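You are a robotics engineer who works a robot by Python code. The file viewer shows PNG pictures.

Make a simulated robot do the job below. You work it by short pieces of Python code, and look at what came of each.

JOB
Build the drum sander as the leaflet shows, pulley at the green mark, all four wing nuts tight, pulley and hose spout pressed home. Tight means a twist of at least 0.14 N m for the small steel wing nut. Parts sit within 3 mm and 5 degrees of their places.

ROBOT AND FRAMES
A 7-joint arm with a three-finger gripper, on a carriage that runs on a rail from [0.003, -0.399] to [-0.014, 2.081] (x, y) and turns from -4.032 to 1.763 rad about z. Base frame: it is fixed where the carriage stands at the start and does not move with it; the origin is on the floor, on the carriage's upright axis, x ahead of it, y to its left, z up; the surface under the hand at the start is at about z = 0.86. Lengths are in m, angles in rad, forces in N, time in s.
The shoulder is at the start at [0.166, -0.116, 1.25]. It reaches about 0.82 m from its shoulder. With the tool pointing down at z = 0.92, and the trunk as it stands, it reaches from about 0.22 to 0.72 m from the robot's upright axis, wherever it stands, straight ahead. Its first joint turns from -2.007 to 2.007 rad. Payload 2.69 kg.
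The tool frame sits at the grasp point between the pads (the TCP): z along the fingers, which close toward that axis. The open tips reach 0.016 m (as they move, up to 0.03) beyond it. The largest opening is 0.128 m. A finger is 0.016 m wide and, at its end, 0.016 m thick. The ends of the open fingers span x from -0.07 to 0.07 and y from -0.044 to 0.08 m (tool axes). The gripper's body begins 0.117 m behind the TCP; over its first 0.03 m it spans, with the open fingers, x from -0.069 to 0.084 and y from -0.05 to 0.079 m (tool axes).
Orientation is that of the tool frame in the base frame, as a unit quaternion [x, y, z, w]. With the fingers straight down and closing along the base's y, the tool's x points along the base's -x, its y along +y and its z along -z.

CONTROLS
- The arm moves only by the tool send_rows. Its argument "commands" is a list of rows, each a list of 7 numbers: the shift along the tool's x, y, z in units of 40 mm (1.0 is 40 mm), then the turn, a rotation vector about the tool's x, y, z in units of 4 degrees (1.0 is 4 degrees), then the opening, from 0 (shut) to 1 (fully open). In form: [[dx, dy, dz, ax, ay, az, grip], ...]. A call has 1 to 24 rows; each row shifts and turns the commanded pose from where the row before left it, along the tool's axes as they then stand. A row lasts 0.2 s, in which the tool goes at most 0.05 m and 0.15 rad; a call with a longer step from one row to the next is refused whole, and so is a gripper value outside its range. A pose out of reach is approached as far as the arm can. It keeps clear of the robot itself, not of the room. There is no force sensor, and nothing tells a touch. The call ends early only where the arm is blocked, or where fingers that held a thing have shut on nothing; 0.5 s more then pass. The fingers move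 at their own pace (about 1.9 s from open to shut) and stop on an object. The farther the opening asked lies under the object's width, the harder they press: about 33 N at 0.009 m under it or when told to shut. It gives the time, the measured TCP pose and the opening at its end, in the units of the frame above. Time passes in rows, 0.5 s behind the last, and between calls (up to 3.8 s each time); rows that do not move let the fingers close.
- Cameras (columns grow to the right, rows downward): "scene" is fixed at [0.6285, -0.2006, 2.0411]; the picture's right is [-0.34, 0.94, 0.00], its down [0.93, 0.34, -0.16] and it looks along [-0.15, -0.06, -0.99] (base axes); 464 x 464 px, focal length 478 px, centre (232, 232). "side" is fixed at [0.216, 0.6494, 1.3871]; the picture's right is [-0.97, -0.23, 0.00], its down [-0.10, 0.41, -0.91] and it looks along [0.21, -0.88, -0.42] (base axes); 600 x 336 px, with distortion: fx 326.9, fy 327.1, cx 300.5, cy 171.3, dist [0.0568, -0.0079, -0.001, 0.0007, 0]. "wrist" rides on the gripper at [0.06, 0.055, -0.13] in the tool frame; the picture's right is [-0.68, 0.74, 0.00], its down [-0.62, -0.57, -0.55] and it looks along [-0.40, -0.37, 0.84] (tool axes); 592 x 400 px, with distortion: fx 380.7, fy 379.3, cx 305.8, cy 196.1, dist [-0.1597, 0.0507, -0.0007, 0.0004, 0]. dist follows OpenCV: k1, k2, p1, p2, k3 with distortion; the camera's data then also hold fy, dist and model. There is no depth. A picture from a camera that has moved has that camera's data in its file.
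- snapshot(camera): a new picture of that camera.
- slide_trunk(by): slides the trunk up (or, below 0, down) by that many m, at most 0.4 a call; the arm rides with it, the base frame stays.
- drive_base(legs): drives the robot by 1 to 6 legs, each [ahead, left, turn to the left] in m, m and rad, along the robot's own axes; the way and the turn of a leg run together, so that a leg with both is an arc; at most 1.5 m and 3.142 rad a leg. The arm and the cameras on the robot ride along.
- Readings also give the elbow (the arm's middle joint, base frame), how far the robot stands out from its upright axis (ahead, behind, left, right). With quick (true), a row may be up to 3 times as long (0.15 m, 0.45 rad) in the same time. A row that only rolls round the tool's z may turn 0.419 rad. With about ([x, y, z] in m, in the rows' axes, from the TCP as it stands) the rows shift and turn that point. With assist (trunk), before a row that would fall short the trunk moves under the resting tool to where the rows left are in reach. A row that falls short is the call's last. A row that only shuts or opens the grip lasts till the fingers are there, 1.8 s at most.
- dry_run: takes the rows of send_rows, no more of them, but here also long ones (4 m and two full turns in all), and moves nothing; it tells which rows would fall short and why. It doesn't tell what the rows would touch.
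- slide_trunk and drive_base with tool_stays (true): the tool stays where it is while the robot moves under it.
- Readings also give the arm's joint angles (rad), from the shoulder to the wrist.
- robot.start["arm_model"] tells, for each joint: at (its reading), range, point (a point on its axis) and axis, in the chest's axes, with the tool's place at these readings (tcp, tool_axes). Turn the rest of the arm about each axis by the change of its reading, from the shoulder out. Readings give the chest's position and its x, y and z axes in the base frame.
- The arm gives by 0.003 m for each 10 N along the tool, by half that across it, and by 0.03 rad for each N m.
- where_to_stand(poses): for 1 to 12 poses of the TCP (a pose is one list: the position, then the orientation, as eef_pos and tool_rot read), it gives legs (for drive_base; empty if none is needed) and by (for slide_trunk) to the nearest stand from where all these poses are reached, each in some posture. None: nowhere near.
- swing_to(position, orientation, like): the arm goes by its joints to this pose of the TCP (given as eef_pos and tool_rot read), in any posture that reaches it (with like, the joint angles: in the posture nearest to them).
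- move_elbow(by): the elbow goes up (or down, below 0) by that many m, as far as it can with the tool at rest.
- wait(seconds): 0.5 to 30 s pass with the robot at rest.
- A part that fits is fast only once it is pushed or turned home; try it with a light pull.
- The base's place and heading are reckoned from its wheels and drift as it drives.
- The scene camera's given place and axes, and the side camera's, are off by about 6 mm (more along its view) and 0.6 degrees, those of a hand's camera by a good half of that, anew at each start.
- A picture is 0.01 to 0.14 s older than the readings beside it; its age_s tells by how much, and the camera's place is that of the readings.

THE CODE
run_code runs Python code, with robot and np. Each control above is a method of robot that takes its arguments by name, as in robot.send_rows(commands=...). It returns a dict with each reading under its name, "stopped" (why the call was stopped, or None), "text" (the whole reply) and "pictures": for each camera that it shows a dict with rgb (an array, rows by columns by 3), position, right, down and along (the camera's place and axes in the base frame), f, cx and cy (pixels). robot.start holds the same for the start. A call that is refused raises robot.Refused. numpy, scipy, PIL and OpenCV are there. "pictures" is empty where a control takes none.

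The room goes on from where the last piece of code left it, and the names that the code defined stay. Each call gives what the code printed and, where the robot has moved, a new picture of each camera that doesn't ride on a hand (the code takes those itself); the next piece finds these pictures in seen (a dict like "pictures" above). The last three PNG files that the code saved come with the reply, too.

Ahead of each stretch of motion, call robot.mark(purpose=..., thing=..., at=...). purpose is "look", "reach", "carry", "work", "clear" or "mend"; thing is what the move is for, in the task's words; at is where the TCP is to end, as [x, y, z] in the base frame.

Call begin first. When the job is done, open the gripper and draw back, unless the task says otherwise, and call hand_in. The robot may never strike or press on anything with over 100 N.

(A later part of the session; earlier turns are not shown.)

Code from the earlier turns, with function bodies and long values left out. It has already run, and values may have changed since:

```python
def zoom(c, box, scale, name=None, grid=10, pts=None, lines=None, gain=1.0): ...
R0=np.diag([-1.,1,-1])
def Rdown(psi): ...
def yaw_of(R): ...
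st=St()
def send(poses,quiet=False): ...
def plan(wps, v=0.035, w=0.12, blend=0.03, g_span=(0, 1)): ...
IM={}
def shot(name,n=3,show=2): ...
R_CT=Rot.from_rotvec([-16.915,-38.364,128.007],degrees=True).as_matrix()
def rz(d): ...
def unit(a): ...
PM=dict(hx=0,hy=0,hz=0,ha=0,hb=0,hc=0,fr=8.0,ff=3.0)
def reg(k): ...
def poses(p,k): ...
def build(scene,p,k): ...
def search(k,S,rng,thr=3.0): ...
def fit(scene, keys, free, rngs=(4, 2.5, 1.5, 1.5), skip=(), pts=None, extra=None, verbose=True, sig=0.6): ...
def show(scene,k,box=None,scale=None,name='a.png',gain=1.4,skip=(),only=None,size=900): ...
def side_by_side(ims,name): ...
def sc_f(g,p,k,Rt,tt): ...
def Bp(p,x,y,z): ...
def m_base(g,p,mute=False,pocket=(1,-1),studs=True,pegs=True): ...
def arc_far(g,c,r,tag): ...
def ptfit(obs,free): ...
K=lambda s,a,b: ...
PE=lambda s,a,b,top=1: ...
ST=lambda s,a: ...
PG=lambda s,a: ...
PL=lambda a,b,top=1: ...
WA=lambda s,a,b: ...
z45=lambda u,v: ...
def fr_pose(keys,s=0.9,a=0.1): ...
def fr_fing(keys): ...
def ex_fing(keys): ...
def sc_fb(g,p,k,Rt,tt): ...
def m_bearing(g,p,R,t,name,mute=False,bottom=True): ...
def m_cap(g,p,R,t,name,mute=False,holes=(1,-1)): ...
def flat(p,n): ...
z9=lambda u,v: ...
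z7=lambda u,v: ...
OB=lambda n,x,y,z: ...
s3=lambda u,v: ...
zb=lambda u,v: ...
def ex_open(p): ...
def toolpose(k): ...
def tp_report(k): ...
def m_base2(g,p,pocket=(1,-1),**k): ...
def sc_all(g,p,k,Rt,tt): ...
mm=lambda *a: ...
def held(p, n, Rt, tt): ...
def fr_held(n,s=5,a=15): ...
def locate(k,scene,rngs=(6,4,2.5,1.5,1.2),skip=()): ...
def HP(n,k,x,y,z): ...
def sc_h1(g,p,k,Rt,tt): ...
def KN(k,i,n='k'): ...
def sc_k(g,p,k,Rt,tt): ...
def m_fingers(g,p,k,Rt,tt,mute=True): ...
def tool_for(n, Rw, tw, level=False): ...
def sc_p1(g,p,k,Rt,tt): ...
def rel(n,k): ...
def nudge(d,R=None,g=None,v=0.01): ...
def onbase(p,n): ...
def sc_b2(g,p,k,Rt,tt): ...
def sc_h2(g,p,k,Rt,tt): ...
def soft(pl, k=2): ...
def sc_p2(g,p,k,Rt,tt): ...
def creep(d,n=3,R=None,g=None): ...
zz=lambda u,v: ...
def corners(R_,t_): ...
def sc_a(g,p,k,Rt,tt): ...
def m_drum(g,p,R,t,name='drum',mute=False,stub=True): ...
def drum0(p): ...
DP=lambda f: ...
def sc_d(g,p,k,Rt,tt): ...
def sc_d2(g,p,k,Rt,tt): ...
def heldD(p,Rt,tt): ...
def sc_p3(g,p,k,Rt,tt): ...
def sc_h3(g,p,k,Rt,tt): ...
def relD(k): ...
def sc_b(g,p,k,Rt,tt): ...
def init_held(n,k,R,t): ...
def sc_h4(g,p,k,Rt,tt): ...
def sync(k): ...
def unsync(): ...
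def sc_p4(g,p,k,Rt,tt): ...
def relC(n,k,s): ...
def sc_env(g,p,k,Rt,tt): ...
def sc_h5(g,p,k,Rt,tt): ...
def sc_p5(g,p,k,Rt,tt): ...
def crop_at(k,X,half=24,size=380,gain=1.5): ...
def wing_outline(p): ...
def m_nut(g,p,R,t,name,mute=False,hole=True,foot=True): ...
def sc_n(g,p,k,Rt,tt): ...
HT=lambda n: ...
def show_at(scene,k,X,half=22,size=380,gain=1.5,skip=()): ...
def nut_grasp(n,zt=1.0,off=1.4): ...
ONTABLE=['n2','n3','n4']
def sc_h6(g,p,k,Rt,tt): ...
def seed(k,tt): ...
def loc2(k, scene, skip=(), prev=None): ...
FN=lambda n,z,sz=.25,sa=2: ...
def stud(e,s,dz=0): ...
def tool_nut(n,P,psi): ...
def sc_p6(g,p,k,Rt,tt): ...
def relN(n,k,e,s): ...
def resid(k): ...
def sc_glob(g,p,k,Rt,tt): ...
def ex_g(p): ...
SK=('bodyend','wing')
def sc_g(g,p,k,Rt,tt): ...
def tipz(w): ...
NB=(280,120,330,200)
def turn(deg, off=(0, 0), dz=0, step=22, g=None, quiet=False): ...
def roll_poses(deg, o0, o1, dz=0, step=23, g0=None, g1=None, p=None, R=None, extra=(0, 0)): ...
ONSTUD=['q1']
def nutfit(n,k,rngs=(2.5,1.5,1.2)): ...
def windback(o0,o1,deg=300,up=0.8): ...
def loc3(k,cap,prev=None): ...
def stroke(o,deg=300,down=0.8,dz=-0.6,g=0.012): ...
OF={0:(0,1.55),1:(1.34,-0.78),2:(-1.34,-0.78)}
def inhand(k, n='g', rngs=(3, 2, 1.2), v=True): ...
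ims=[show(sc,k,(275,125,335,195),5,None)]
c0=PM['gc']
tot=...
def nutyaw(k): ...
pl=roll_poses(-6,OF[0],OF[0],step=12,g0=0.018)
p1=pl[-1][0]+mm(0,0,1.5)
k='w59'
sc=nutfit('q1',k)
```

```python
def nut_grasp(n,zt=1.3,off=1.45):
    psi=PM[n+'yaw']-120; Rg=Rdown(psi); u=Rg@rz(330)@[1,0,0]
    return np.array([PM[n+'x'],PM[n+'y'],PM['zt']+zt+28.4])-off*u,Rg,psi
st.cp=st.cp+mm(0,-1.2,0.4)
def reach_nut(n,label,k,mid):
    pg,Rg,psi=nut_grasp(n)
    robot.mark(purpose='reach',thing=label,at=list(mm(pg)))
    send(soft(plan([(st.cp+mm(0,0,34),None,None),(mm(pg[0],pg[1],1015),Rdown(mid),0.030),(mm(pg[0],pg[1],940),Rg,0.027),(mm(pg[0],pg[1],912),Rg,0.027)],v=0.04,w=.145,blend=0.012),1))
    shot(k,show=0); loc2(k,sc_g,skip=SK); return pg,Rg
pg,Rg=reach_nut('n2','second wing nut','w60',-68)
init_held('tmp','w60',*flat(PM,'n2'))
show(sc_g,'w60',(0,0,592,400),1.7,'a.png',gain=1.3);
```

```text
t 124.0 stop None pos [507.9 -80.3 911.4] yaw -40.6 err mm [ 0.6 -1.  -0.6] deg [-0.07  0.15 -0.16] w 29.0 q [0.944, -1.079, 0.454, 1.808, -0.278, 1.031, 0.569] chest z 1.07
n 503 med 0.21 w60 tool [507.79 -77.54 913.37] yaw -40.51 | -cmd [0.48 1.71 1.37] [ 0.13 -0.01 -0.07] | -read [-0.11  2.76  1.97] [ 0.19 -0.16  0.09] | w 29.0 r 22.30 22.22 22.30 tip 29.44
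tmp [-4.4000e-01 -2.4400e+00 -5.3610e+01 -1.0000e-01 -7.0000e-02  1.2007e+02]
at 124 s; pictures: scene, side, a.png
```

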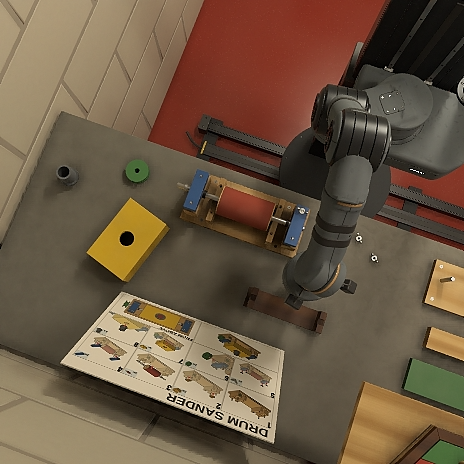

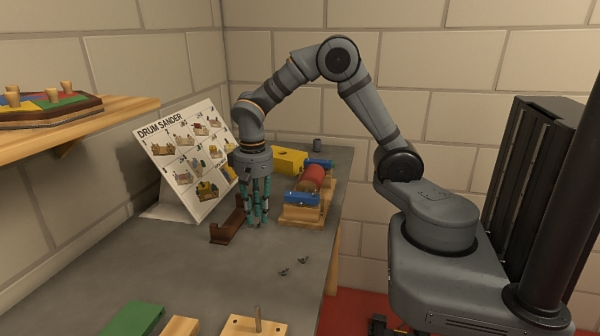

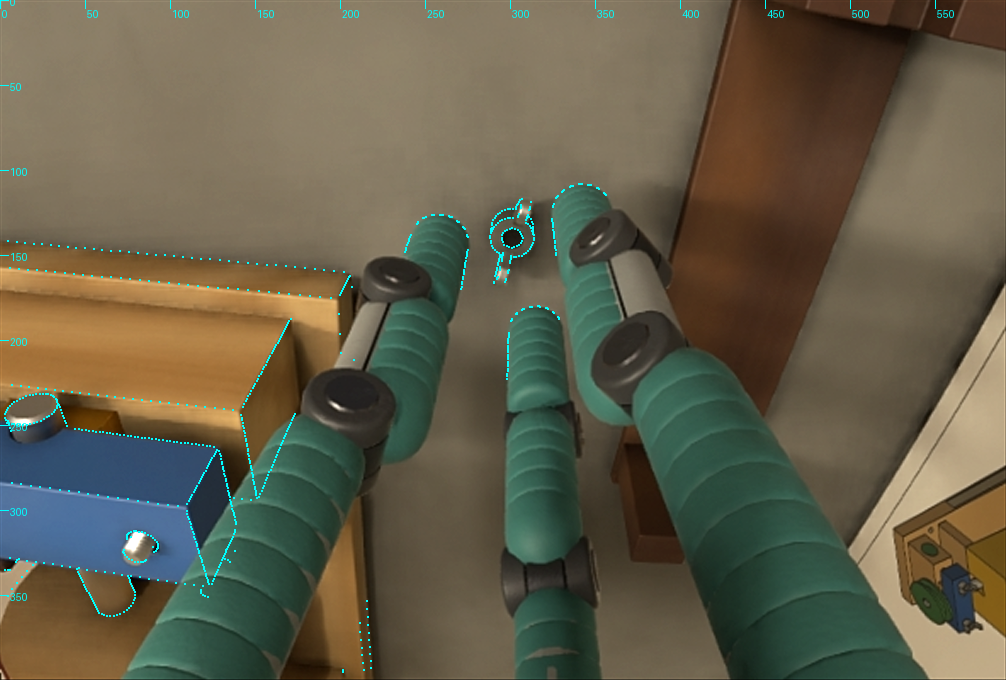

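```python
_mf=m_fingers
def m_fingers(g,p,k,Rt,tt,mute=True):
    if Rt is None: return
    _mf(g,p,k,Rt,tt,mute)
    for i,a in enumerate((90,210,330)):
        g.frame(Rt@rz(a),tt,'ff',True); g.ocyl((p[k+'.r%d'%i]+6.5,0,p[k+'.tip']-83),(39,0,-120),9.5)
def sc_hn(n):
    def sc(g,p,k,Rt,tt): m_fingers(g,p,k,Rt,tt,True); m_nut(g,p,*held(p,n,Rt,tt),n)
    return sc
def pick_nut(n,h,kprev,ka,kb,pg,Rg):
    e=toolpose(kprev)[0]-st.cp*1000
    send(soft(plan([(mm(pg-0.7*e+[0,0,1.7]),Rg,None)],v=0.02),1))
    shot(ka,show=0); loc2(ka,sc_g,skip=SK,prev=kprev); d=pg-toolpose(ka)[0]; print('to go',np.round(d,2))
    assert np.abs(d[:2]).max()<2 and -4<d[2]<0.5
    p1=st.cp+mm(d*[.8,.8,1]); send([(p1,st.cR,0.019/0.128),(p1,st.cR,0.012/0.128)])
    ONTABLE.remove(n); shot(kb,show=0); loc2(kb,sc_g,skip=SK,prev=ka); init_held(h,kb,*flat(PM,n)); z=PM[h+'z']
    fit(sc_hn(h),[kb],FN(h,z,sa=.1),rngs=(4,3,2),verbose=False); fit(sc_hn(h),[kb],FN(h,z),rngs=(1.5,1.2))
    side_by_side([show(sc_hn(h),kb,NB,6,None),zoom(IM[kb],NB,6,gain=1.6)],'a.png')
pick_nut('n2','h7','w60','w61','w62',pg,Rg)
```

```text
t 125.0 stop None pos [509.1 -81.7 888.7] yaw -40.6 err mm [ 2.1 -1.2 -1.5] deg [ 0.    0.   -0.16] w 29.0 q [0.956, -1.089, 0.501, 1.834, -0.25, 0.942, 0.592] chest z 1.0701
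n 407 med 0.22 w61 tool [508.03 -79.39 891.49] yaw -40.56 | -cmd [1.06 1.06 1.3 ] [ 0.15 -0.07 -0.11] | -read [-1.07  2.31  2.79] [ 0.15 -0.07  0.05] | w 29.0 r 22.27 22.10 22.38 tip 29.39
to go [-0.72  0.14 -2.05]
t 125.9 stop None pos [507.4 -80.4 888.4] yaw -40.5 err mm [ 1.  -0.1  0.3] deg [ 0.04  0.11 -0.05] w 15.2 q [0.96, -1.091, 0.501, 1.84, -0.248, 0.934, 0.592] chest z 1.07
n 399 med 0.21 w62 tool [507.7  -79.68 890.66] yaw -40.61 | -cmd [1.3  0.67 2.52] [ 0.17 -0.37 -0.16] | -read [0.3  0.72 2.26] [ 0.13 -0.48 -0.11] | w 15.2 r 15.33 15.14 15.34 tip 28.33
h7 [ -1.91  -0.86 -30.9   -0.37   0.17 120.16]
w62:n60/0.21px
h7x=-1.22(0.19)  h7y=-0.16(0.21)  h7z=-30.87(0.25)  h7a=-0.12(1.26)  h7b=-1.99(1.05)  h7c=122.10(0.42)
at 126 s; pictures: scene, side, a.png
```

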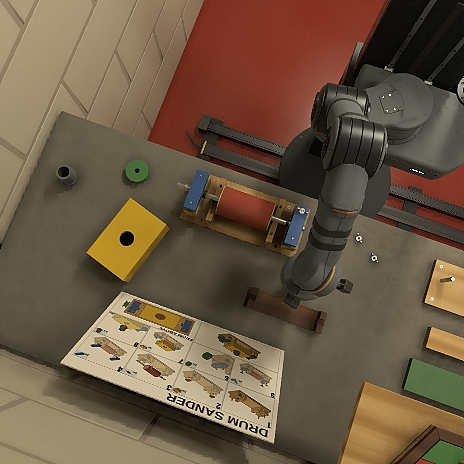

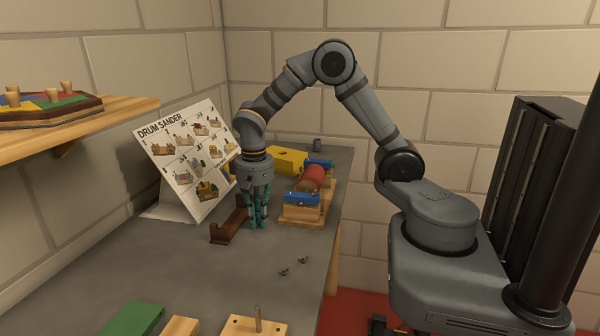

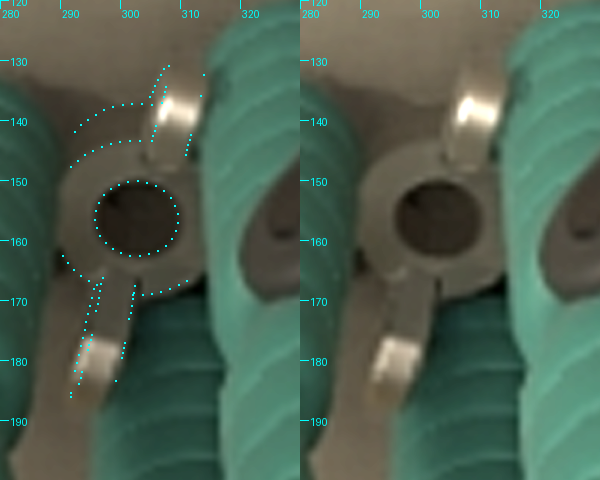

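```python
fit(sc_hn('h7'),['w62'],FN('h7',-30.0,.05),rngs=(1.5,1.2))
def sc_pn(h):
    def sc(g,p,k,Rt,tt): sc_g(g,p,k,Rt,tt); m_nut(g,p,*held(p,h,Rt,tt),h)
    return sc
def carry_nut(h,e,s,psi,mid,label,ka,kb,zc=1020):
    pt,Rt_=tool_nut(h,stud(e,s,9),psi)
    robot.mark(purpose='carry',thing=label,at=list(mm(pt-[0,0,9])))
    p0=st.cp*1000; u=unit(np.r_[(pt-p0)[:2],0])
    send(soft(plan([(mm(*(p0+8*u)[:2],zc-5),Rdown(mid),None),(mm(pt[0],pt[1],zc),Rt_,None),(mm(pt),Rt_,None)],v=0.04,w=.14,blend=0.02)))
    shot(ka,show=0); loc2(ka,sc_pn(h),skip=SK+(h+'.',)); fit(sc_hn(h),[ka],FN(h,PM[h+'z'],.05),rngs=(2.5,1.5,1.2)); d=relN(h,ka,e,s)
    assert np.abs(d[:2]).max()<4
    creep([-0.65*d[0],-0.65*d[1],2.0-d[2]],n=3)
    shot(kb,show=0); loc2(kb,sc_pn(h),skip=SK+(h+'.',),prev=ka); d=relN(h,kb,e,s)
    side_by_side([zoom(IM[kb],NB,7,gain=1.4),show(sc_pn(h),kb,(100,0,520,280),2,None)],'a.png'); return d
d=carry_nut('h7',1,1,72,5,'second wing nut','w63','w64',1012)
```

```text
w62:n63/0.23px
h7x=-1.47(0.17)  h7y=0.19(0.18)  h7z=-30.00(0.05)  h7a=0.05(1.24)  h7b=-2.26(1.02)  h7c=121.98(0.39)
t 130.0 stop None pos [ 424.6 -123.4  995.8] yaw 71.7 err mm [-0.8  0.8 -0.3] deg [-0.07  0.09 -0.3 ] w 15.2 q [1.089, -1.141, 0.12, 1.925, -0.361, 1.293, -1.56] chest z 1.07
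n 517 med 0.20 w63 tool [ 424.06 -123.71  997.02] yaw 71.69 | -cmd [-1.39  0.52  0.95] [-0.01  0.03 -0.31] | -read [-0.54 -0.31  1.22] [ 0.06 -0.07 -0.01] | w 15.2 r 15.18 15.19 15.19 tip 28.34
w63:n58/0.26px
h7x=-1.56(0.15)  h7y=0.08(0.18)  h7z=-30.00(0.05)  h7a=-0.13(1.32)  h7b=-1.34(1.04)  h7c=120.93(0.45)
nut-stud [-1.33  0.4   9.95] axis tilt [-0.5 -1.2] nut yaw -167.4
t 131.1 stop None pos [ 426.6 -124.3  988.6] yaw 71.7 err mm [0.3 0.2 0.5] deg [-0.09 -0.07 -0.3 ] w 15.2 q [1.091, -1.143, 0.136, 1.939, -0.349, 1.255, -1.548] chest z 1.07
n 520 med 0.21 w64 tool [ 426.09 -124.15  988.93] yaw 71.69 | -cmd [-0.23  0.34  0.8 ] [-0.03  0.   -0.31] | -read [-0.51  0.15  0.33] [ 0.06  0.07 -0.01] | w 15.2 r 15.13 15.09 15.19 tip 28.43
nut-stud [ 0.71 -0.06  1.86] axis tilt [-0.5 -1.2] nut yaw -167.4
at 131 s; pictures: scene, side, a.png
```

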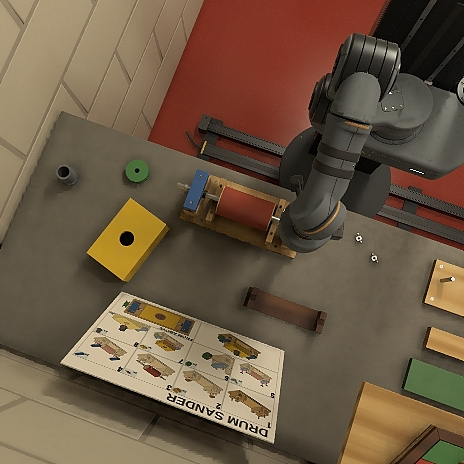

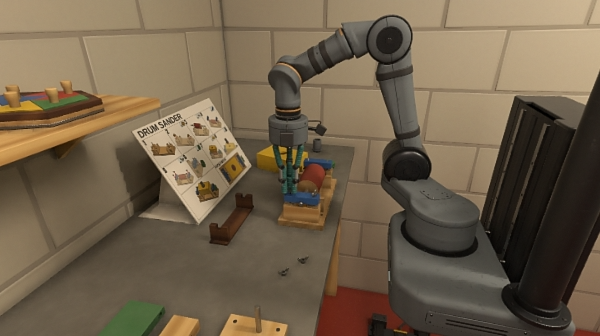

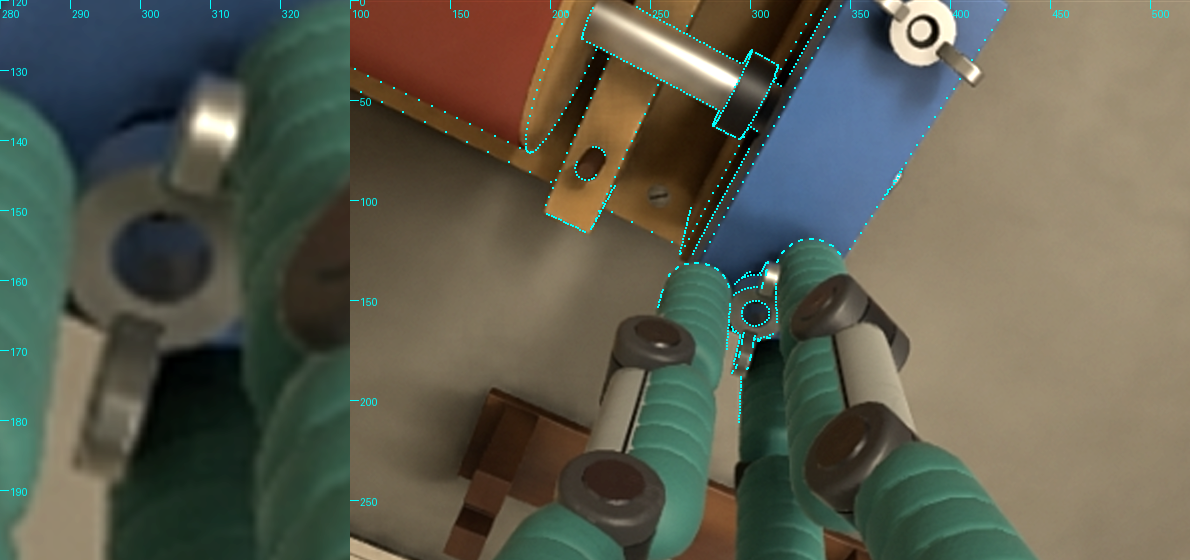

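```python
def seat_nut(h,e,s,d,kprev,k):
    p0=st.cp.copy(); c=-d*[.9,.9,0]; dz=-(d[2]+2.2)
    send([(p0+mm(c+[0,0,dz*f]),st.cR,st.g) for f in (.25,.6,1)])
    shot(k,show=0); loc2(k,sc_pn(h),skip=SK+(h+'.',),prev=kprev); fit(sc_hn(h),[k],FN(h,PM[h+'z'],.05),rngs=(2.5,1.5,1.2)); d=relN(h,k,e,s)
    side_by_side([zoom(IM[q],NB,6,gain=1.4) for q in (kprev,k)]+[show(sc_pn(h),k,NB,6,None)],'a.png'); return d
d=seat_nut('h7',1,1,d,'w64','w65')
```

```text
t 131.9 stop None pos [ 427.  -123.6  986.6] yaw 71.6 err mm [1.3 0.8 2.5] deg [-0.12 -0.23 -0.39] w 15.2 q [1.094, -1.147, 0.136, 1.951, -0.346, 1.237, -1.538] chest z 1.0701
n 521 med 0.19 w65 tool [ 425.81 -123.95  986.41] yaw 71.59 | -cmd [0.13 0.49 2.34] [-0.15 -0.1  -0.41] | -read [-1.19 -0.35 -0.19] [-0.03  0.13 -0.02] | w 15.2 r 15.22 15.19 15.33 tip 28.42
w65:n62/0.22px
h7x=-1.82(0.14)  h7y=0.02(0.17)  h7z=-30.00(0.05)  h7a=-1.06(1.26)  h7b=0.38(0.94)  h7c=119.66(0.44)
nut-stud [ 0.46 -0.18 -0.66] axis tilt [-1.   0.8] nut yaw -168.8
at 132 s; pictures: scene, side, a.png
```

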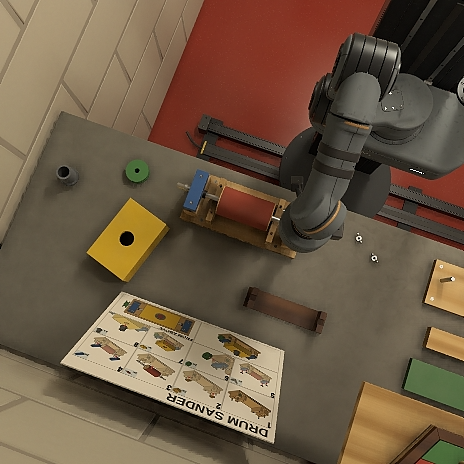

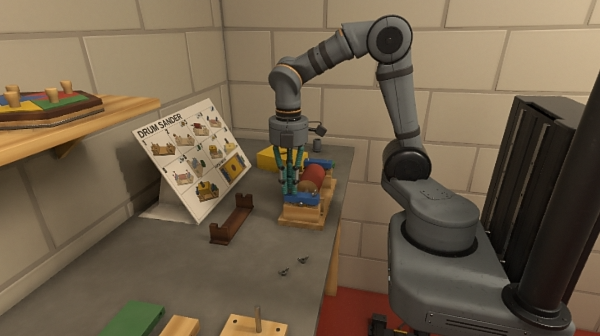

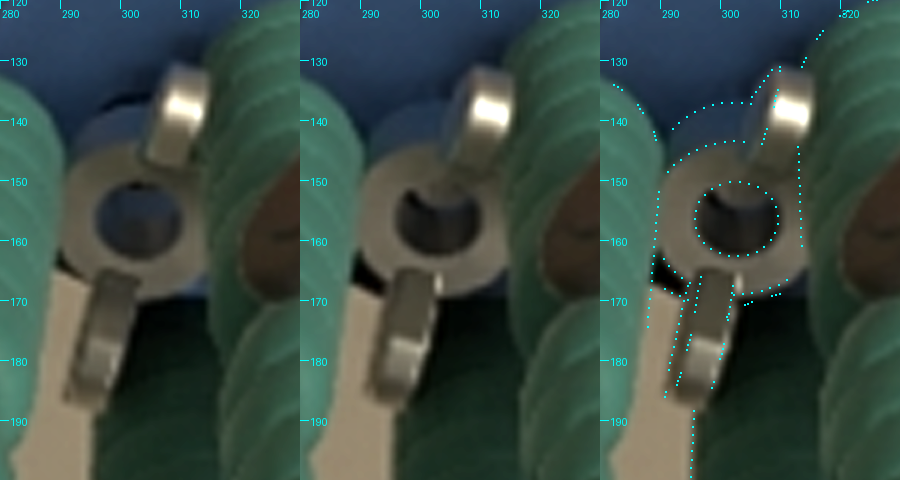

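```python
def start_nut(h,e,s,label,kprev,ka,kb,deg=250):
    o=(PM[h+'x'],PM[h+'y']); robot.mark(purpose='work',thing=label,at=list(st.cp))
    send(roll_poses(deg,o,o,dz=-0.2,g0=0.012))
    shot(ka,show=0); loc2(ka,sc_pn(h),skip=SK+(h+'.','p4.','p5.'),prev=kprev); fit(sc_hn(h),[ka],FN(h,PM[h+'z'],.05),rngs=(2.5,1.5,1.2)); relN(h,ka,e,s)
    creep([0,0,4.0],n=2)
    shot(kb,show=0); loc2(kb,sc_pn(h),skip=SK+(h+'.','p4.','p5.'),prev=ka); fit(sc_hn(h),[kb],FN(h,PM[h+'z'],.05),rngs=(2.5,1.5,1.2)); relN(h,kb,e,s)
    side_by_side([zoom(IM[q],NB,6,gain=1.4) for q in (ka,kb)],'a.png')
PM['h7z']=-29.4; fit(sc_hn('h7'),['w65'],FN('h7',-29.4,.05,1),rngs=(1.5,1.2)); relN('h7','w65',1,1)
start_nut('h7',1,1,'second wing nut','w65','w66','w67')
```

```text
w65:n65/0.26px
h7x=-2.00(0.11)  h7y=0.33(0.13)  h7z=-29.40(0.05)  h7a=-0.45(0.83)  h7b=0.30(0.70)  h7c=119.78(0.43)
nut-stud [ 0.1  -0.25 -0.06] axis tilt [-0.4  0.6] nut yaw -168.6
t 134.7 stop None pos [ 422.4 -124.6  986. ] yaw -178.2 err mm [-0.3  1.4  2.1] deg [ 0.23 -0.23 -0.17] w 15.2 q [0.873, -0.848, 0.03, 2.091, -0.323, 1.196, 2.756] chest z 1.07
n 475 med 0.21 w66 tool [ 422.82 -125.29  986.06] yaw -178.21 | -cmd [0.09 0.7  2.2 ] [ 0.24 -0.42 -0.21] | -read [ 0.42 -0.69  0.06] [ 0.01 -0.2  -0.04] | w 15.2 r 15.23 15.11 15.18 tip 28.60
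w66:n62/0.17px
h7x=-1.89(0.12)  h7y=0.44(0.17)  h7z=-29.40(0.05)  h7a=0.09(1.20)  h7b=-0.07(0.86)  h7c=121.52(0.44)
nut-stud [ 0.13  0.03 -0.39] axis tilt [-0.4 -0.1] nut yaw -56.7
t 135.4 stop None pos [ 422.6 -124.6  986.2] yaw -178.3 err mm [-0.1  1.4 -1.7] deg [-0.    0.23 -0.28] w 15.2 q [0.869, -0.846, 0.031, 2.086, -0.33, 1.206, 2.756] chest z 1.0699
n 484 med 0.22 w67 tool [ 422.98 -125.2   986.25] yaw -178.35 | -cmd [ 0.25  0.79 -1.62] [ 0.11 -0.03 -0.35] | -read [ 0.38 -0.6   0.05] [ 0.11 -0.26 -0.06] | w 15.2 r 15.30 15.19 15.25 tip 28.52
w67:n61/0.17px
h7x=-1.92(0.13)  h7y=0.49(0.17)  h7z=-29.40(0.05)  h7a=0.09(1.19)  h7b=0.12(0.88)  h7c=121.28(0.44)
nut-stud [ 0.12 -0.   -0.22] axis tilt [-0.2 -0. ] nut yaw -57.1
at 135 s; pictures: scene, side, a.png
```

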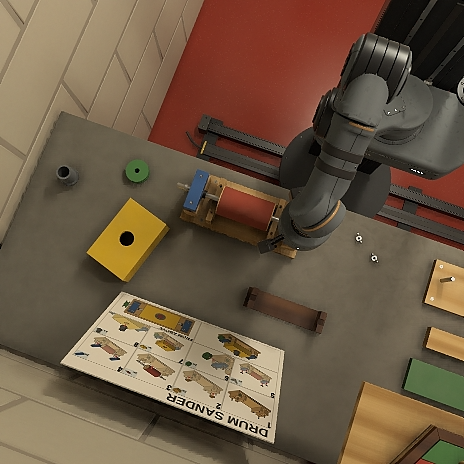

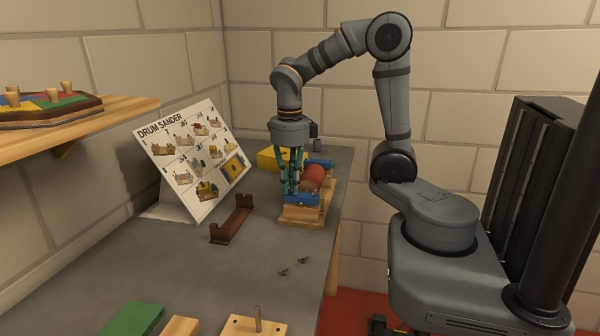

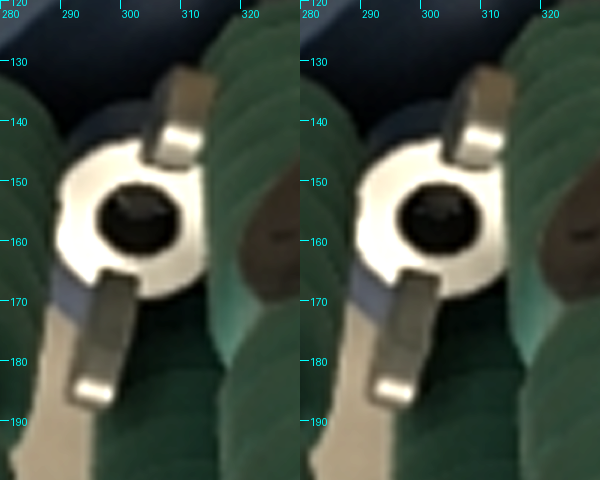

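```python
CNT=[100]
def nk(): CNT[0]+=1; return 'w%d'%CNT[0]
class NutJob: pass
def new_job(q,h,e,s,cap,yaw0,total,ez):
    J=NutJob(); J.q,J.e,J.s,J.cap,J.yaw0,J.total,J.ez=q,e,s,cap,yaw0,total,ez; J.f=2; J.o=(PM[h+'x'],PM[h+'y']); J.prev=None; J.ims=[]
    PM.update({q+'x':34*e,q+'y':125*s,q+'z':97.3-total/360,q+'a':0,q+'b':0,q+'c':yaw0-total-PM['Byaw']}); ONSTUD.append(q); return J
def regrip_prep(J):
    zn=97.3-J.total/360; zo=max(PM['zt']+zn+29.3,984.3); f=(J.f+1)%3; dz=zo-J.ez-st.cp[2]*1000
    p1=st.cp+mm(0,0,max(dz,-1.0))
    send([(p1,st.cR.copy(),0.020/0.128),(p1,st.cR.copy(),0.038/0.128)]+roll_poses(-300,J.o,OF[f],g0=0.038,p=p1,dz=dz-max(dz,-1.0)),quiet=True)
    J.f=f; J.o=OF[f]; k=nk(); shot(k,n=2,show=0); q=J.q; PM[q+'z']=zn; PM[q+'c']=J.yaw0-J.total-PM['Byaw']
    loc2(k,sc_g,skip=SK+('p4.','p5.'),prev=J.prev); sc=nutfit(q,k); J.prev=k; J.ims.append(show(sc,k,(275,125,335,195),4,None))
    J.total=J.yaw0-PM[q+'c']-PM['Byaw']; tt,Rt=toolpose(k); J.ez=tt[2]-st.cp[2]*1000
    want=stud(J.e,J.s)-(Rt@R0)@np.array([*J.o,-29.]); J.d=want-tt; J.d[2]=max(PM['zt']+zn+29.2,983.0)-tt[2]
    J.c=(PM['tmpc']-60*f+90)%180-90; print('total %.1f'%J.total,'to go',np.round(J.d,2),'angle off %.1f'%J.c,'z exp %.2f'%zn)
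    assert abs(J.c)<8 and np.abs(J.d[:2]).max()<2.5 and abs(PM[q+'z']-zn)<1.3
def run_stroke(J,deg):
    p1=st.cp+mm(J.d*[.6,.6,1])
    send([(p1,st.cR.copy(),0.024/0.128),(p1,st.cR.copy(),0.012/0.128)]+roll_poses(deg,J.o,J.o,dz=-deg/420,g0=0.012,p=p1)); J.total+=deg+J.c
J=new_job('q2','h7',1,1,'p5',-168.6,248.5,0.6)
for i in range(3):
    regrip_prep(J); run_stroke(J,300)
    assert st.last['gripper_width']<0.0167
regrip_prep(J)
side_by_side(J.ims,'a.png')
```

```text
n 377 med 0.18 w101 tool [ 425.76 -125.78  986.71] yaw 121.97 | -cmd [-0.22 -0.19  1.66] [-0.41 -0.19 -0.03] | -read [0.06 0.42 0.51] [-0.2  -0.04  0.02] | w 37.5 r 26.71 26.66 26.73 tip 29.78
w101:n97/0.20px
q2x=33.95(0.05)  q2y=125.00(0.10)  q2z=96.67(0.22)  q2c=-417.19(0.39)
tmp [ 9.4000e-01  7.1000e-01 -3.0290e+01 -6.0000e-02 -4.5000e-01 -1.7879e+02]
total 248.2 to go [ 0.27  1.24 -1.16] angle off 1.2 z exp 96.61
t 143.7 stop None pos [ 425.  -124.6  982.9] yaw -177.9 err mm [ 0.2 -0.5 -0.3] deg [-0.22 -0.35  0.06] w 15.6 q [0.88, -0.869, 0.037, 2.084, -0.33, 1.189, 2.772] chest z 1.0698
n 380 med 0.19 w102 tool [ 424.13 -127.38  983.94] yaw 121.89 | -cmd [-0.76 -0.16  0.77] [-0.5  -0.12 -0.11] | -read [-0.37 -1.58  0.44] [-0.3  -0.24 -0.06] | w 37.5 r 26.76 26.64 26.89 tip 29.67
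w102:n105/0.17px
q2x=33.91(0.05)  q2y=125.02(0.10)  q2z=95.77(0.20)  q2c=-718.62(0.37)
tmp [   1.47   -1.55  -28.4    -0.16   -0.49 -120.14]
total 549.7 to go [0.67 0.51 0.79] angle off -0.1 z exp 95.77
t 152.4 stop None pos [ 426.9 -126.8  983.1] yaw -178.4 err mm [ 0.3 -0.7 -0.1] deg [ 0.11  0.46 -0.4 ] w 15.6 q [0.867, -0.841, 0.052, 2.072, -0.328, 1.201, 2.756] chest z 1.0701
n 373 med 0.18 w103 tool [ 423.23 -125.77  983.92] yaw 122.04 | -cmd [-0.63 -1.12  0.39] [-0.57 -0.18  0.04] | -read [-0.47 -1.37  0.12] [-0.06 -0.21  0.04] | w 38.1 r 26.89 26.79 26.94 tip 29.71
w103:n94/0.19px
q2x=33.88(0.04)  q2y=125.01(0.10)  q2z=94.94(0.23)  q2c=-1019.00(0.35)
tmp [ -0.31  -1.42 -29.23  -0.15  -0.58 -60.68]
total 850.0 to go [ 0.12  1.2  -0.03] angle off -0.7 z exp 94.94
t 161.5 stop None pos [ 422.9 -125.8  981.7] yaw -178.2 err mm [-1.1 -0.3 -1.1] deg [ 0.23 -0.23 -0.17] w 15.2 q [0.909, -0.899, 0.054, 2.075, -0.321, 1.189, 2.772] chest z 1.07
n 372 med 0.19 w104 tool [ 427.05 -124.11  983.85] yaw 122.09 | -cmd [ 0.43 -0.29 -0.06] [-0.43  0.18  0.09] | -read [-1.05 -0.21  1.65] [-0.24 -0.19 -0.01] | w 37.5 r 26.88 26.79 26.88 tip 29.81
w104:n97/0.20px
q2x=33.94(0.05)  q2y=124.99(0.10)  q2z=94.19(0.23)  q2c=-1313.34(0.40)
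tmp [  0.11   2.52 -29.93  -0.38  -0.27   4.93]
total 1144.4 to go [-0.83 -0.42 -0.79] angle off 4.9 z exp 94.11
at 166 s; pictures: scene, side, a.png
```

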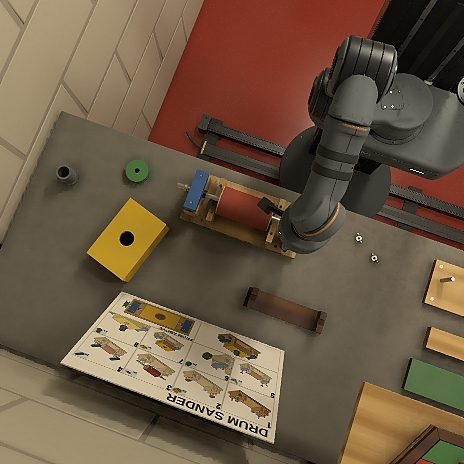

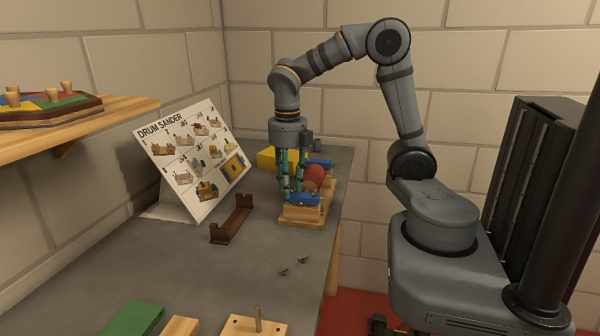

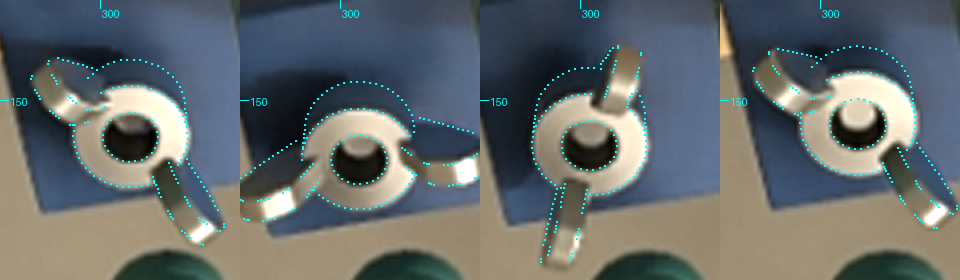

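```python
def check(J,ims):
    k=nk(); shot(k,n=2,show=0); reg(k); best=None
    for dc in (0,5,10,15):
        a=np.radians(dc); u=np.array(J.o)/1.55
        o=np.array(J.o)+dc*(0.14*u+0.1*np.array([-u[1],u[0]]))
        PM.update(gx=o[0],gy=o[1],gz=-29.3,ga=0,gb=0,gc=60*J.f+dc); sc=inhand(k,v=False); T=fit.T[k]; s=(T['wt']*np.exp(-.5*(T['r']/.35)**2)).sum()
        if best is None or s>best[0]: best=(s,{n:PM[n] for n in ('gx','gy','gc')})
    PM.update(best[1]); ty=yaw_of(IM[k]['R0']@R_CT.T); err=(ty-yaw_of(st.cR)+180)%360-180
    lag=PM['gc']-60*J.f; past=(J.yaw0-(ty+PM['gc'])+90)%180-90
    print('lag %.1f  past four turns %.1f  wrist give %.2f  w %.1f  off (%.1f,%.1f)'%(lag,past,err,st.last['gripper_width']*1000,PM['gx'],PM['gy'])); ims.append(show(sc,k,(275,125,335,195),5,None)); return lag,err
ims=[]
run_stroke(J,1440-J.total-J.c+2); check(J,ims)
side_by_side(ims,'a.png')
```

```text
t 169.6 stop None pos [ 424.4 -123.2  982.2] yaw -170.5 err mm [-0.2  0.2 -0.2] deg [-0.11 -0.01  0.21] w 16.6 q [0.901, -0.902, 0.056, 2.077, -0.33, 1.183, 2.656] chest z 1.0708
lag 1.2  past four turns 0.9  wrist give -0.03  w 16.6  off (-0.1,1.2)
at 170 s; pictures: scene, side, a.png
```

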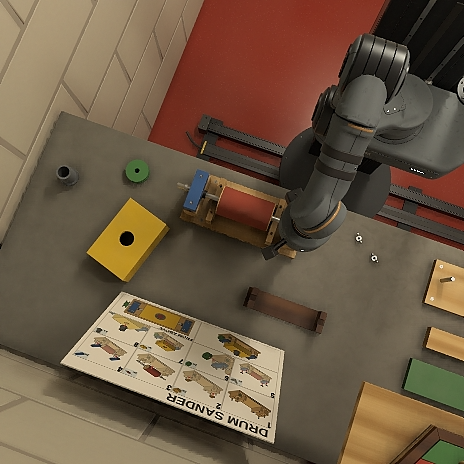

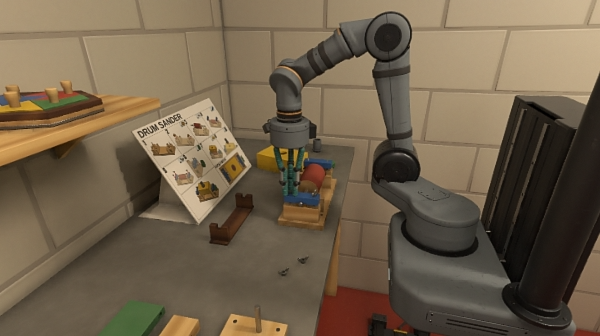

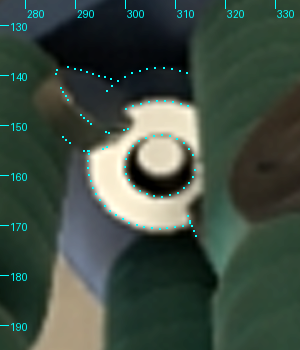

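```python
def tighten(J,deg=9): send([(st.cp.copy(),st.cR.copy(),0.005/0.128)]+roll_poses(deg,J.o,J.o,step=7,g0=0.005))
tighten(J,9); check(J,ims); side_by_side(ims,'a.png')
```

```text
t 170.9 stop None pos [ 423.7 -123.7  981.6] yaw -177.8 err mm [-1.1 -0.4 -0.8] deg [-0.69  0.11  1.87] w 17.8 q [0.876, -0.881, 0.049, 2.086, -0.34, 1.185, 2.793] chest z 1.0704
lag 9.9  past four turns -0.6  wrist give 1.81  w 17.8  off (-0.8,2.4)
at 171 s; pictures: scene, side, a.png
```

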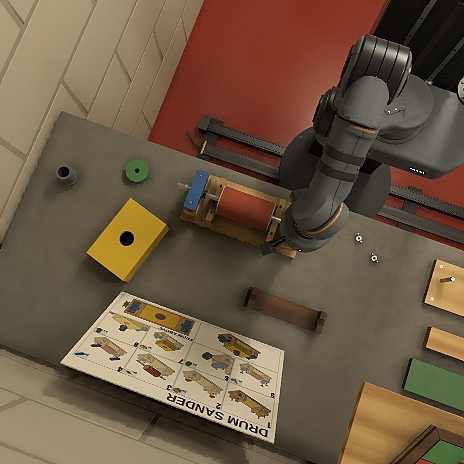

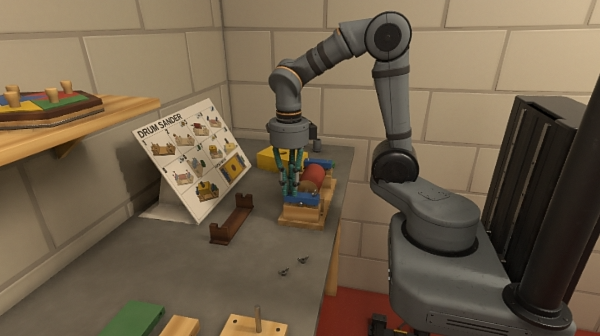

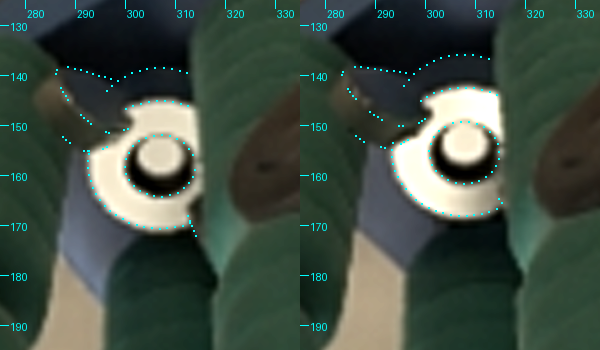

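```python
def release_nut(J,label):
    robot.mark(purpose='clear',thing=label,at=list(st.cp+[0,0,.035]))
    p1=st.cp+mm(0,0,1.5)
    send([(st.cp+mm(0,0,.5),st.cR.copy(),0.024/0.128),(p1,st.cR.copy(),0.030/0.128),(p1,st.cR.copy(),0.036/0.128)])
    k=nk(); shot(k,n=2,show=0); PM[J.q+'c']=J.yaw0-PM['Byaw']; PM[J.q+'z']=93.3; loc3(k,J.cap); nutfit(J.q,k); print('start yaw',J.yaw0-PM['Byaw'])
release_nut(J,'second wing nut')
pg,Rg=reach_nut('n3','third wing nut','w70',-112)
init_held('tmp','w70',*flat(PM,'n3'))
show(sc_g,'w70',(0,0,592,400),1.5,'a.png',gain=1.3);
```

```text
t 172.0 stop None pos [ 426.  -124.2  983.1] yaw -179.9 err mm [ 1.2 -0.9 -0.8] deg [-0.11 -0.23 -0.19] w 35.2 q [0.88, -0.873, 0.045, 2.082, -0.328, 1.187, 2.81] chest z 1.0711
n 392 med 0.22 w107 tool [ 425.8  -123.46  984.14] yaw -179.94 | -cmd [ 1.   -0.11  0.22] [-0.21 -0.31 -0.25] | -read [-0.2   0.74  1.04] [-0.09 -0.08 -0.06] | w 35.2 r 25.32 24.71 25.53 tip 30.02
w107:n467/0.19px
p5x=-0.42(0.12)  p5y=125.27(0.15)  p5c=0.28(0.20)  p5b=-1.51(0.25)  p5z=73.24(0.15)
w107 tool [ 425.81 -123.49  984.12] yaw -179.95 | -cmd [ 1.01 -0.15  0.2 ] [-0.18 -0.29 -0.26] | -read [-0.19  0.71  1.02] [-0.07 -0.07 -0.06] | w 35.2 r 25.32 24.71 25.53 tip 30.02
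w107:n99/0.20px
q2x=34.03(0.08)  q2y=125.01(0.07)  q2z=93.34(0.22)  q2c=-167.89(0.35)
tmp [  1.12   1.98 -31.04  -0.18  -0.29  12.42]
start yaw -168.96540067699203
t 175.8 stop None pos [353.1  34.4 908.4] yaw -80.8 err mm [ 1.2 -0.1 -3.6] deg [0.   0.   0.09] w 28.6 q [0.808, -1.487, 0.11, 2.375, -0.197, 0.763, 1.892] chest z 1.0706
n 310 med 0.23 w70 tool [353.91  36.83 910.87] yaw -81.13 | -cmd [ 2.04  2.36 -1.13] [ 0.43  0.24 -0.21] | -read [0.81 2.43 2.47] [ 0.43  0.24 -0.31] | w 28.6 r 22.08 22.07 22.11 tip 29.38
tmp [  1.18  -2.96 -51.12   0.17  -0.46 120.21]
at 176 s; pictures: scene, side, a.png
```

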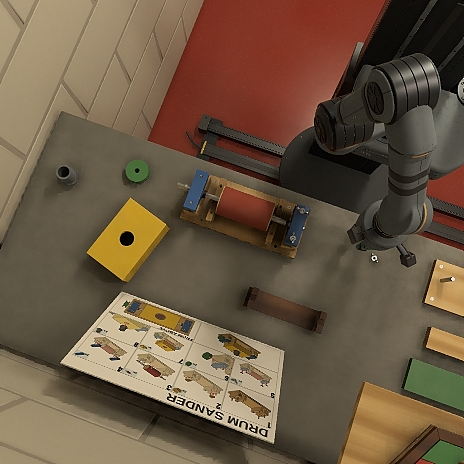

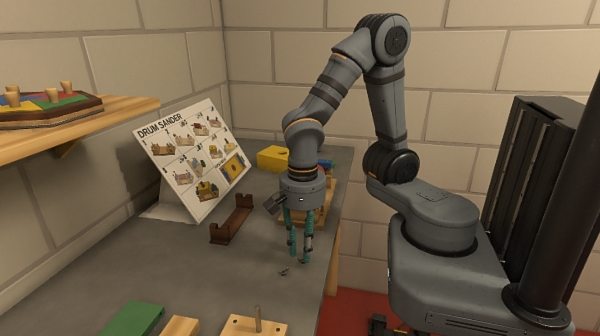

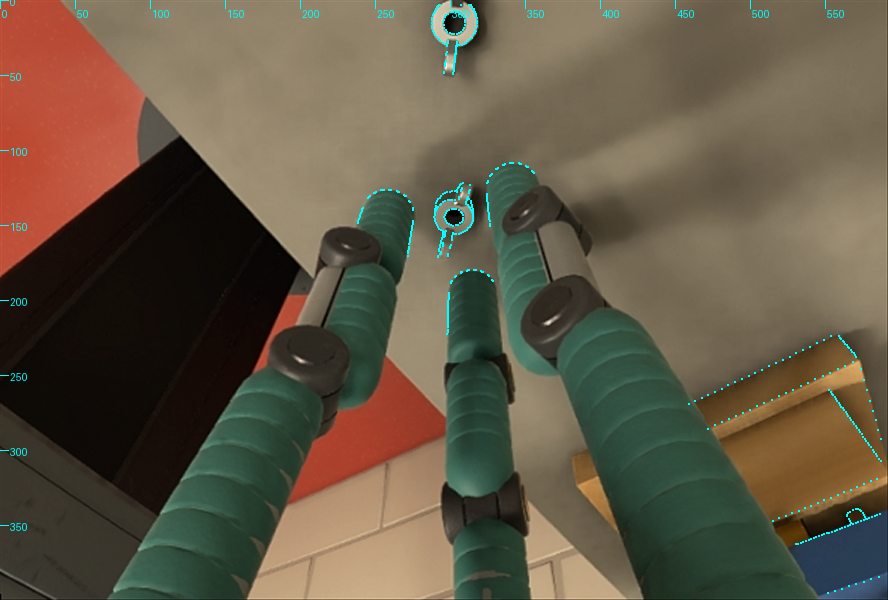

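```python
def refine_nuts(k,ns):
    def ex(p):
        tt=poses(p,k)[3]; return [(tt[2]-IM[k]['tp'][2]*1000-1.0)/.8]
    fit(sc_g,[k],{**fr_pose([k],1.2,.08),**{n+q:1.5 for n in ns for q in 'xy'},**{n+'yaw':2 for n in ns}},rngs=(2,1.5,1.2),skip=SK+('p5.',),extra=ex,verbose=('n',)); tp_report(k)
refine_nuts('w70',['n3','n4'])
pg,Rg,_=nut_grasp('n3')
pick_nut('n3','h8','w70','w71','w72',pg,Rg)
```

```text
w70:n287/0.11px
n3x=351.30(0.26)  n3y=35.89(0.31)  n4x=385.38(0.28)  n4y=86.76(0.36)  n3yaw=39.08(2.00)  n4yaw=49.64(2.00)
w70 tool [353.41  36.67 909.28] yaw -80.98 | -cmd [ 1.55  2.21 -2.72] [ 0.05 -0.   -0.05] | -read [0.31 2.27 0.88] [ 0.05 -0.   -0.15] | w 28.6 r 22.08 22.07 22.11 tip 29.38
t 177.0 stop None pos [351.3  32.1 889.1] yaw -80.9 err mm [ 0.2 -1.1 -3.9] deg [ 0.09 -0.07  0.01] w 28.6 q [0.892, -1.567, 0.194, 2.365, -0.173, 0.675, 1.913] chest z 1.0697
n 264 med 0.14 w71 tool [351.99  33.76 891.05] yaw -81.05 | -cmd [ 0.86  0.54 -2.  ] [ 0.22 -0.13 -0.12] | -read [0.69 1.66 1.95] [ 0.13 -0.06 -0.13] | w 28.6 r 22.06 22.07 22.10 tip 29.38
to go [ 0.22  1.01 -1.61]
t 177.7 stop None pos [351.6  34.8 888.2] yaw -80.9 err mm [ 0.3  0.8 -3.2] deg [0.07 0.09 0.01] w 15.2 q [0.89, -1.567, 0.197, 2.367, -0.169, 0.668, 1.918] chest z 1.0697
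n 213 med 0.16 w72 tool [351.92  35.03 889.54] yaw -81.06 | -cmd [ 0.62  1.   -1.9 ] [ 0.21 -0.09 -0.14] | -read [0.32 0.23 1.34] [ 0.13 -0.18 -0.15] | w 15.2 r 15.36 15.55 15.30 tip 28.19
h8 [-8.5000e-01 -5.5000e-01 -2.9800e+01 -1.2000e-01 -1.9000e-01  1.2014e+02]
w72:n62/0.22px
h8x=-0.79(0.17)  h8y=-0.78(0.21)  h8z=-29.78(0.25)  h8a=0.17(1.32)  h8b=-2.24(0.92)  h8c=119.84(0.46)
at 178 s; pictures: scene, side, a.png
```

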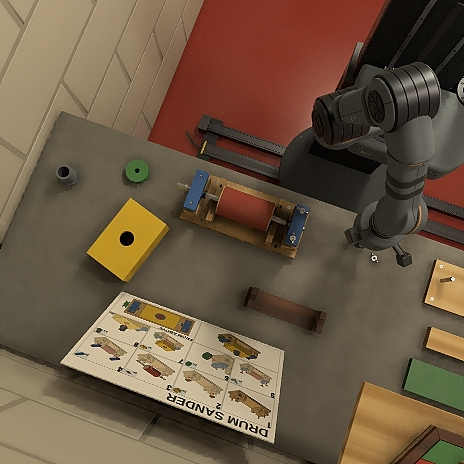

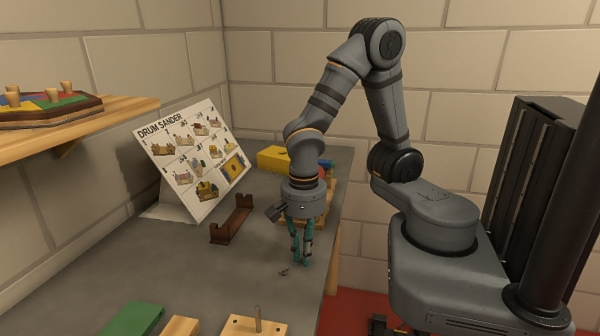

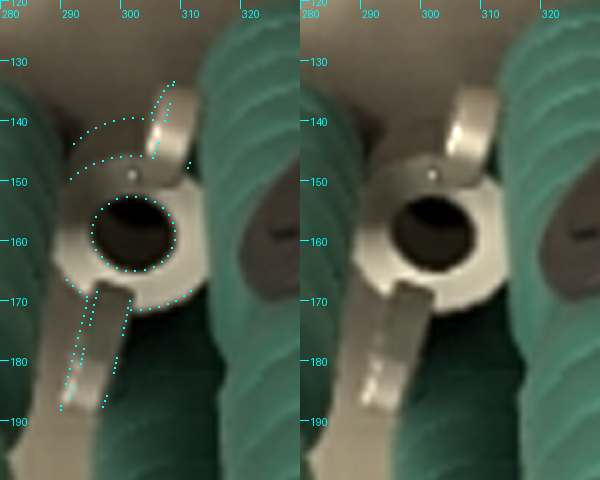

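```python
st.cp=st.cp+mm(0.3,0.3,-1.3)
d=carry_nut('h8',-1,-1,31,-62,'third wing nut','w73','w74',1027)
```

```text
t 182.1 stop None pos [ 360.5 -375.2  996.7] yaw 31.1 err mm [ 1.8 -0.3  0.8] deg [-0.28  0.16  0.1 ] w 15.2 q [1.534, -0.899, 0.363, 1.571, -0.412, 1.426, -1.583] chest z 1.0707
n 490 med 0.17 w73 tool [ 359.45 -374.11  997.99] yaw 31.11 | -cmd [0.77 0.82 2.14] [-0.31  0.26  0.11] | -read [-1.05  1.09  1.29] [-0.03  0.1   0.01] | w 15.2 r 15.15 15.07 15.19 tip 28.37
w73:n61/0.23px
h8x=-0.73(0.14)  h8y=-0.54(0.19)  h8z=-29.78(0.05)  h8a=1.57(1.37)  h8b=-3.09(0.95)  h8c=120.54(0.42)
nut-stud [ 0.56  0.89 11.15] axis tilt [-1.6 -2.6] nut yaw 151.6
t 182.9 stop None pos [ 359.4 -375.9  986.6] yaw 31.0 err mm [ 1.1 -0.4 -0.1] deg [-0.33 -0.09 -0.04] w 15.2 q [1.543, -0.909, 0.374, 1.599, -0.394, 1.375, -1.564] chest z 1.0707
n 486 med 0.16 w74 tool [ 358.84 -375.09  987.54] yaw 31.01 | -cmd [0.53 0.41 0.83] [-0.36  0.03  0.01] | -read [-0.56  0.81  0.94] [-0.03  0.12  0.05] | w 15.2 r 15.20 15.12 15.21 tip 28.42
nut-stud [ 0.07 -0.12  0.69] axis tilt [-1.8 -2.6] nut yaw 151.5
at 183 s; pictures: scene, side, a.png
```

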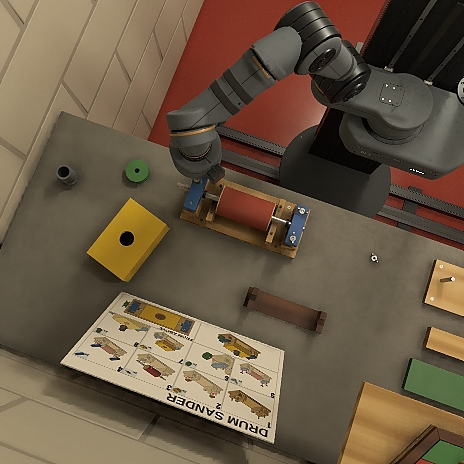

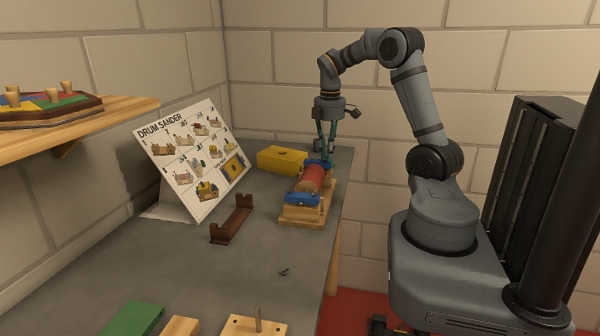

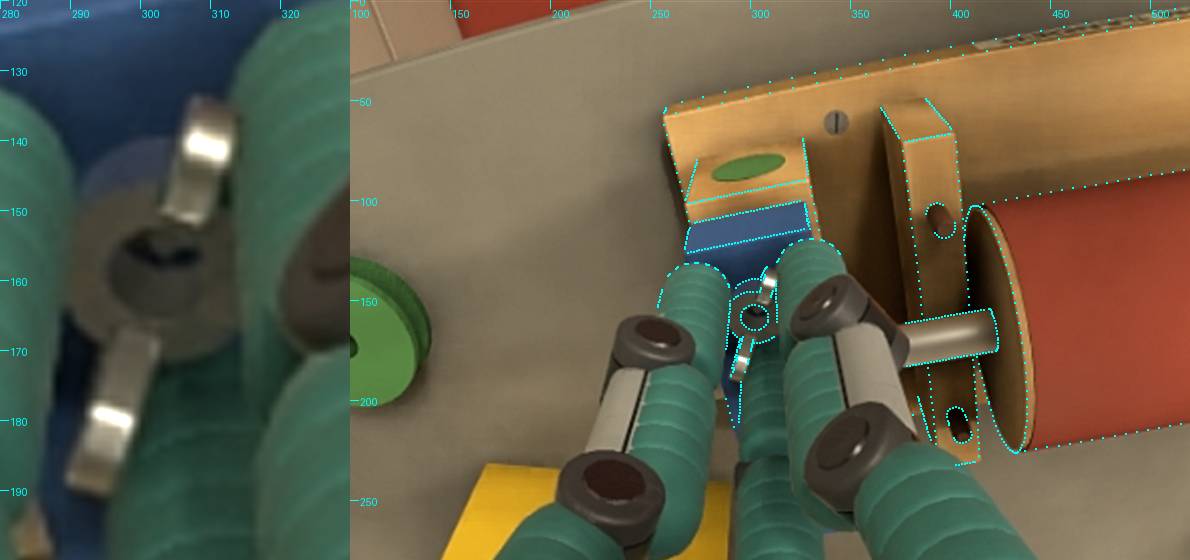

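```python
d=seat_nut('h8',-1,-1,d,'w74','w75')
y0=yaw_of(toolpose('w75')[1])+PM['h8c']
assert np.abs(d[:2]).max()<0.8 and abs(d[2])<1.0
start_nut('h8',-1,-1,'third wing nut','w75','w76','w77',deg=250)
```

```text
t 183.5 stop None pos [ 359.3 -375.8  986.5] yaw 31.0 err mm [ 1.  -0.4  2.7] deg [-0.52 -0.26 -0.04] w 15.2 q [1.546, -0.913, 0.372, 1.604, -0.393, 1.368, -1.56] chest z 1.0708
n 484 med 0.16 w75 tool [ 358.66 -374.95  987.43] yaw 31.05 | -cmd [0.41 0.45 3.61] [-0.54 -0.15  0.05] | -read [-0.64  0.85  0.93] [-0.02  0.11  0.08] | w 15.2 r 15.18 15.10 15.23 tip 28.41
w75:n61/0.17px
h8x=-0.73(0.13)  h8y=-0.61(0.17)  h8z=-29.78(0.05)  h8a=1.41(1.33)  h8b=-2.33(0.95)  h8c=120.96(0.42)
nut-stud [ 0.02 -0.13  0.58] axis tilt [-1.4 -1.9] nut yaw 152.0
t 186.5 stop None pos [ 357.6 -374.6  984.8] yaw 141.1 err mm [0.6 1.7 1.2] deg [-0.11 -0.32  0.1 ] w 15.2 q [1.234, -0.482, 0.265, 1.773, -0.356, 1.295, 2.704] chest z 1.0694
n 518 med 0.20 w76 tool [ 357.04 -375.68  985.99] yaw 141.28 | -cmd [0.04 0.62 2.37] [-0.07 -0.47  0.28] | -read [-0.56 -1.08  1.19] [ 0.04 -0.15  0.17] | w 15.2 r 15.25 15.21 15.28 tip 28.61
w76:n64/0.28px
h8x=-1.18(0.13)  h8y=-0.48(0.18)  h8z=-29.78(0.05)  h8a=0.88(1.24)  h8b=-0.78(0.87)  h8c=120.27(0.44)
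nut-stud [ 0.1  -0.09 -0.85] axis tilt [0.7 0.3] nut yaw -98.5
t 187.2 stop None pos [ 357.7 -374.6  984.9] yaw 140.8 err mm [ 0.7  1.7 -2.7] deg [ 0.03 -0.25 -0.15] w 15.5 q [1.23, -0.478, 0.264, 1.772, -0.36, 1.302, 2.705] chest z 1.0714
n 513 med 0.20 w77 tool [ 357.09 -375.72  986.01] yaw 140.98 | -cmd [ 0.1   0.58 -1.61] [ 0.02 -0.31 -0.02] | -read [-0.61 -1.12  1.11] [-0.01 -0.05  0.13] | w 15.5 r 15.34 15.44 15.34 tip 28.56
w77:n64/0.17px
h8x=-1.18(0.13)  h8y=-0.47(0.17)  h8z=-29.78(0.05)  h8a=-0.06(1.19)  h8b=-0.13(0.88)  h8c=121.75(0.40)
nut-stud [ 0.06 -0.09 -0.84] axis tilt [-0.2 -0.2] nut yaw -97.3
at 187 s; pictures: scene, side, a.png
```

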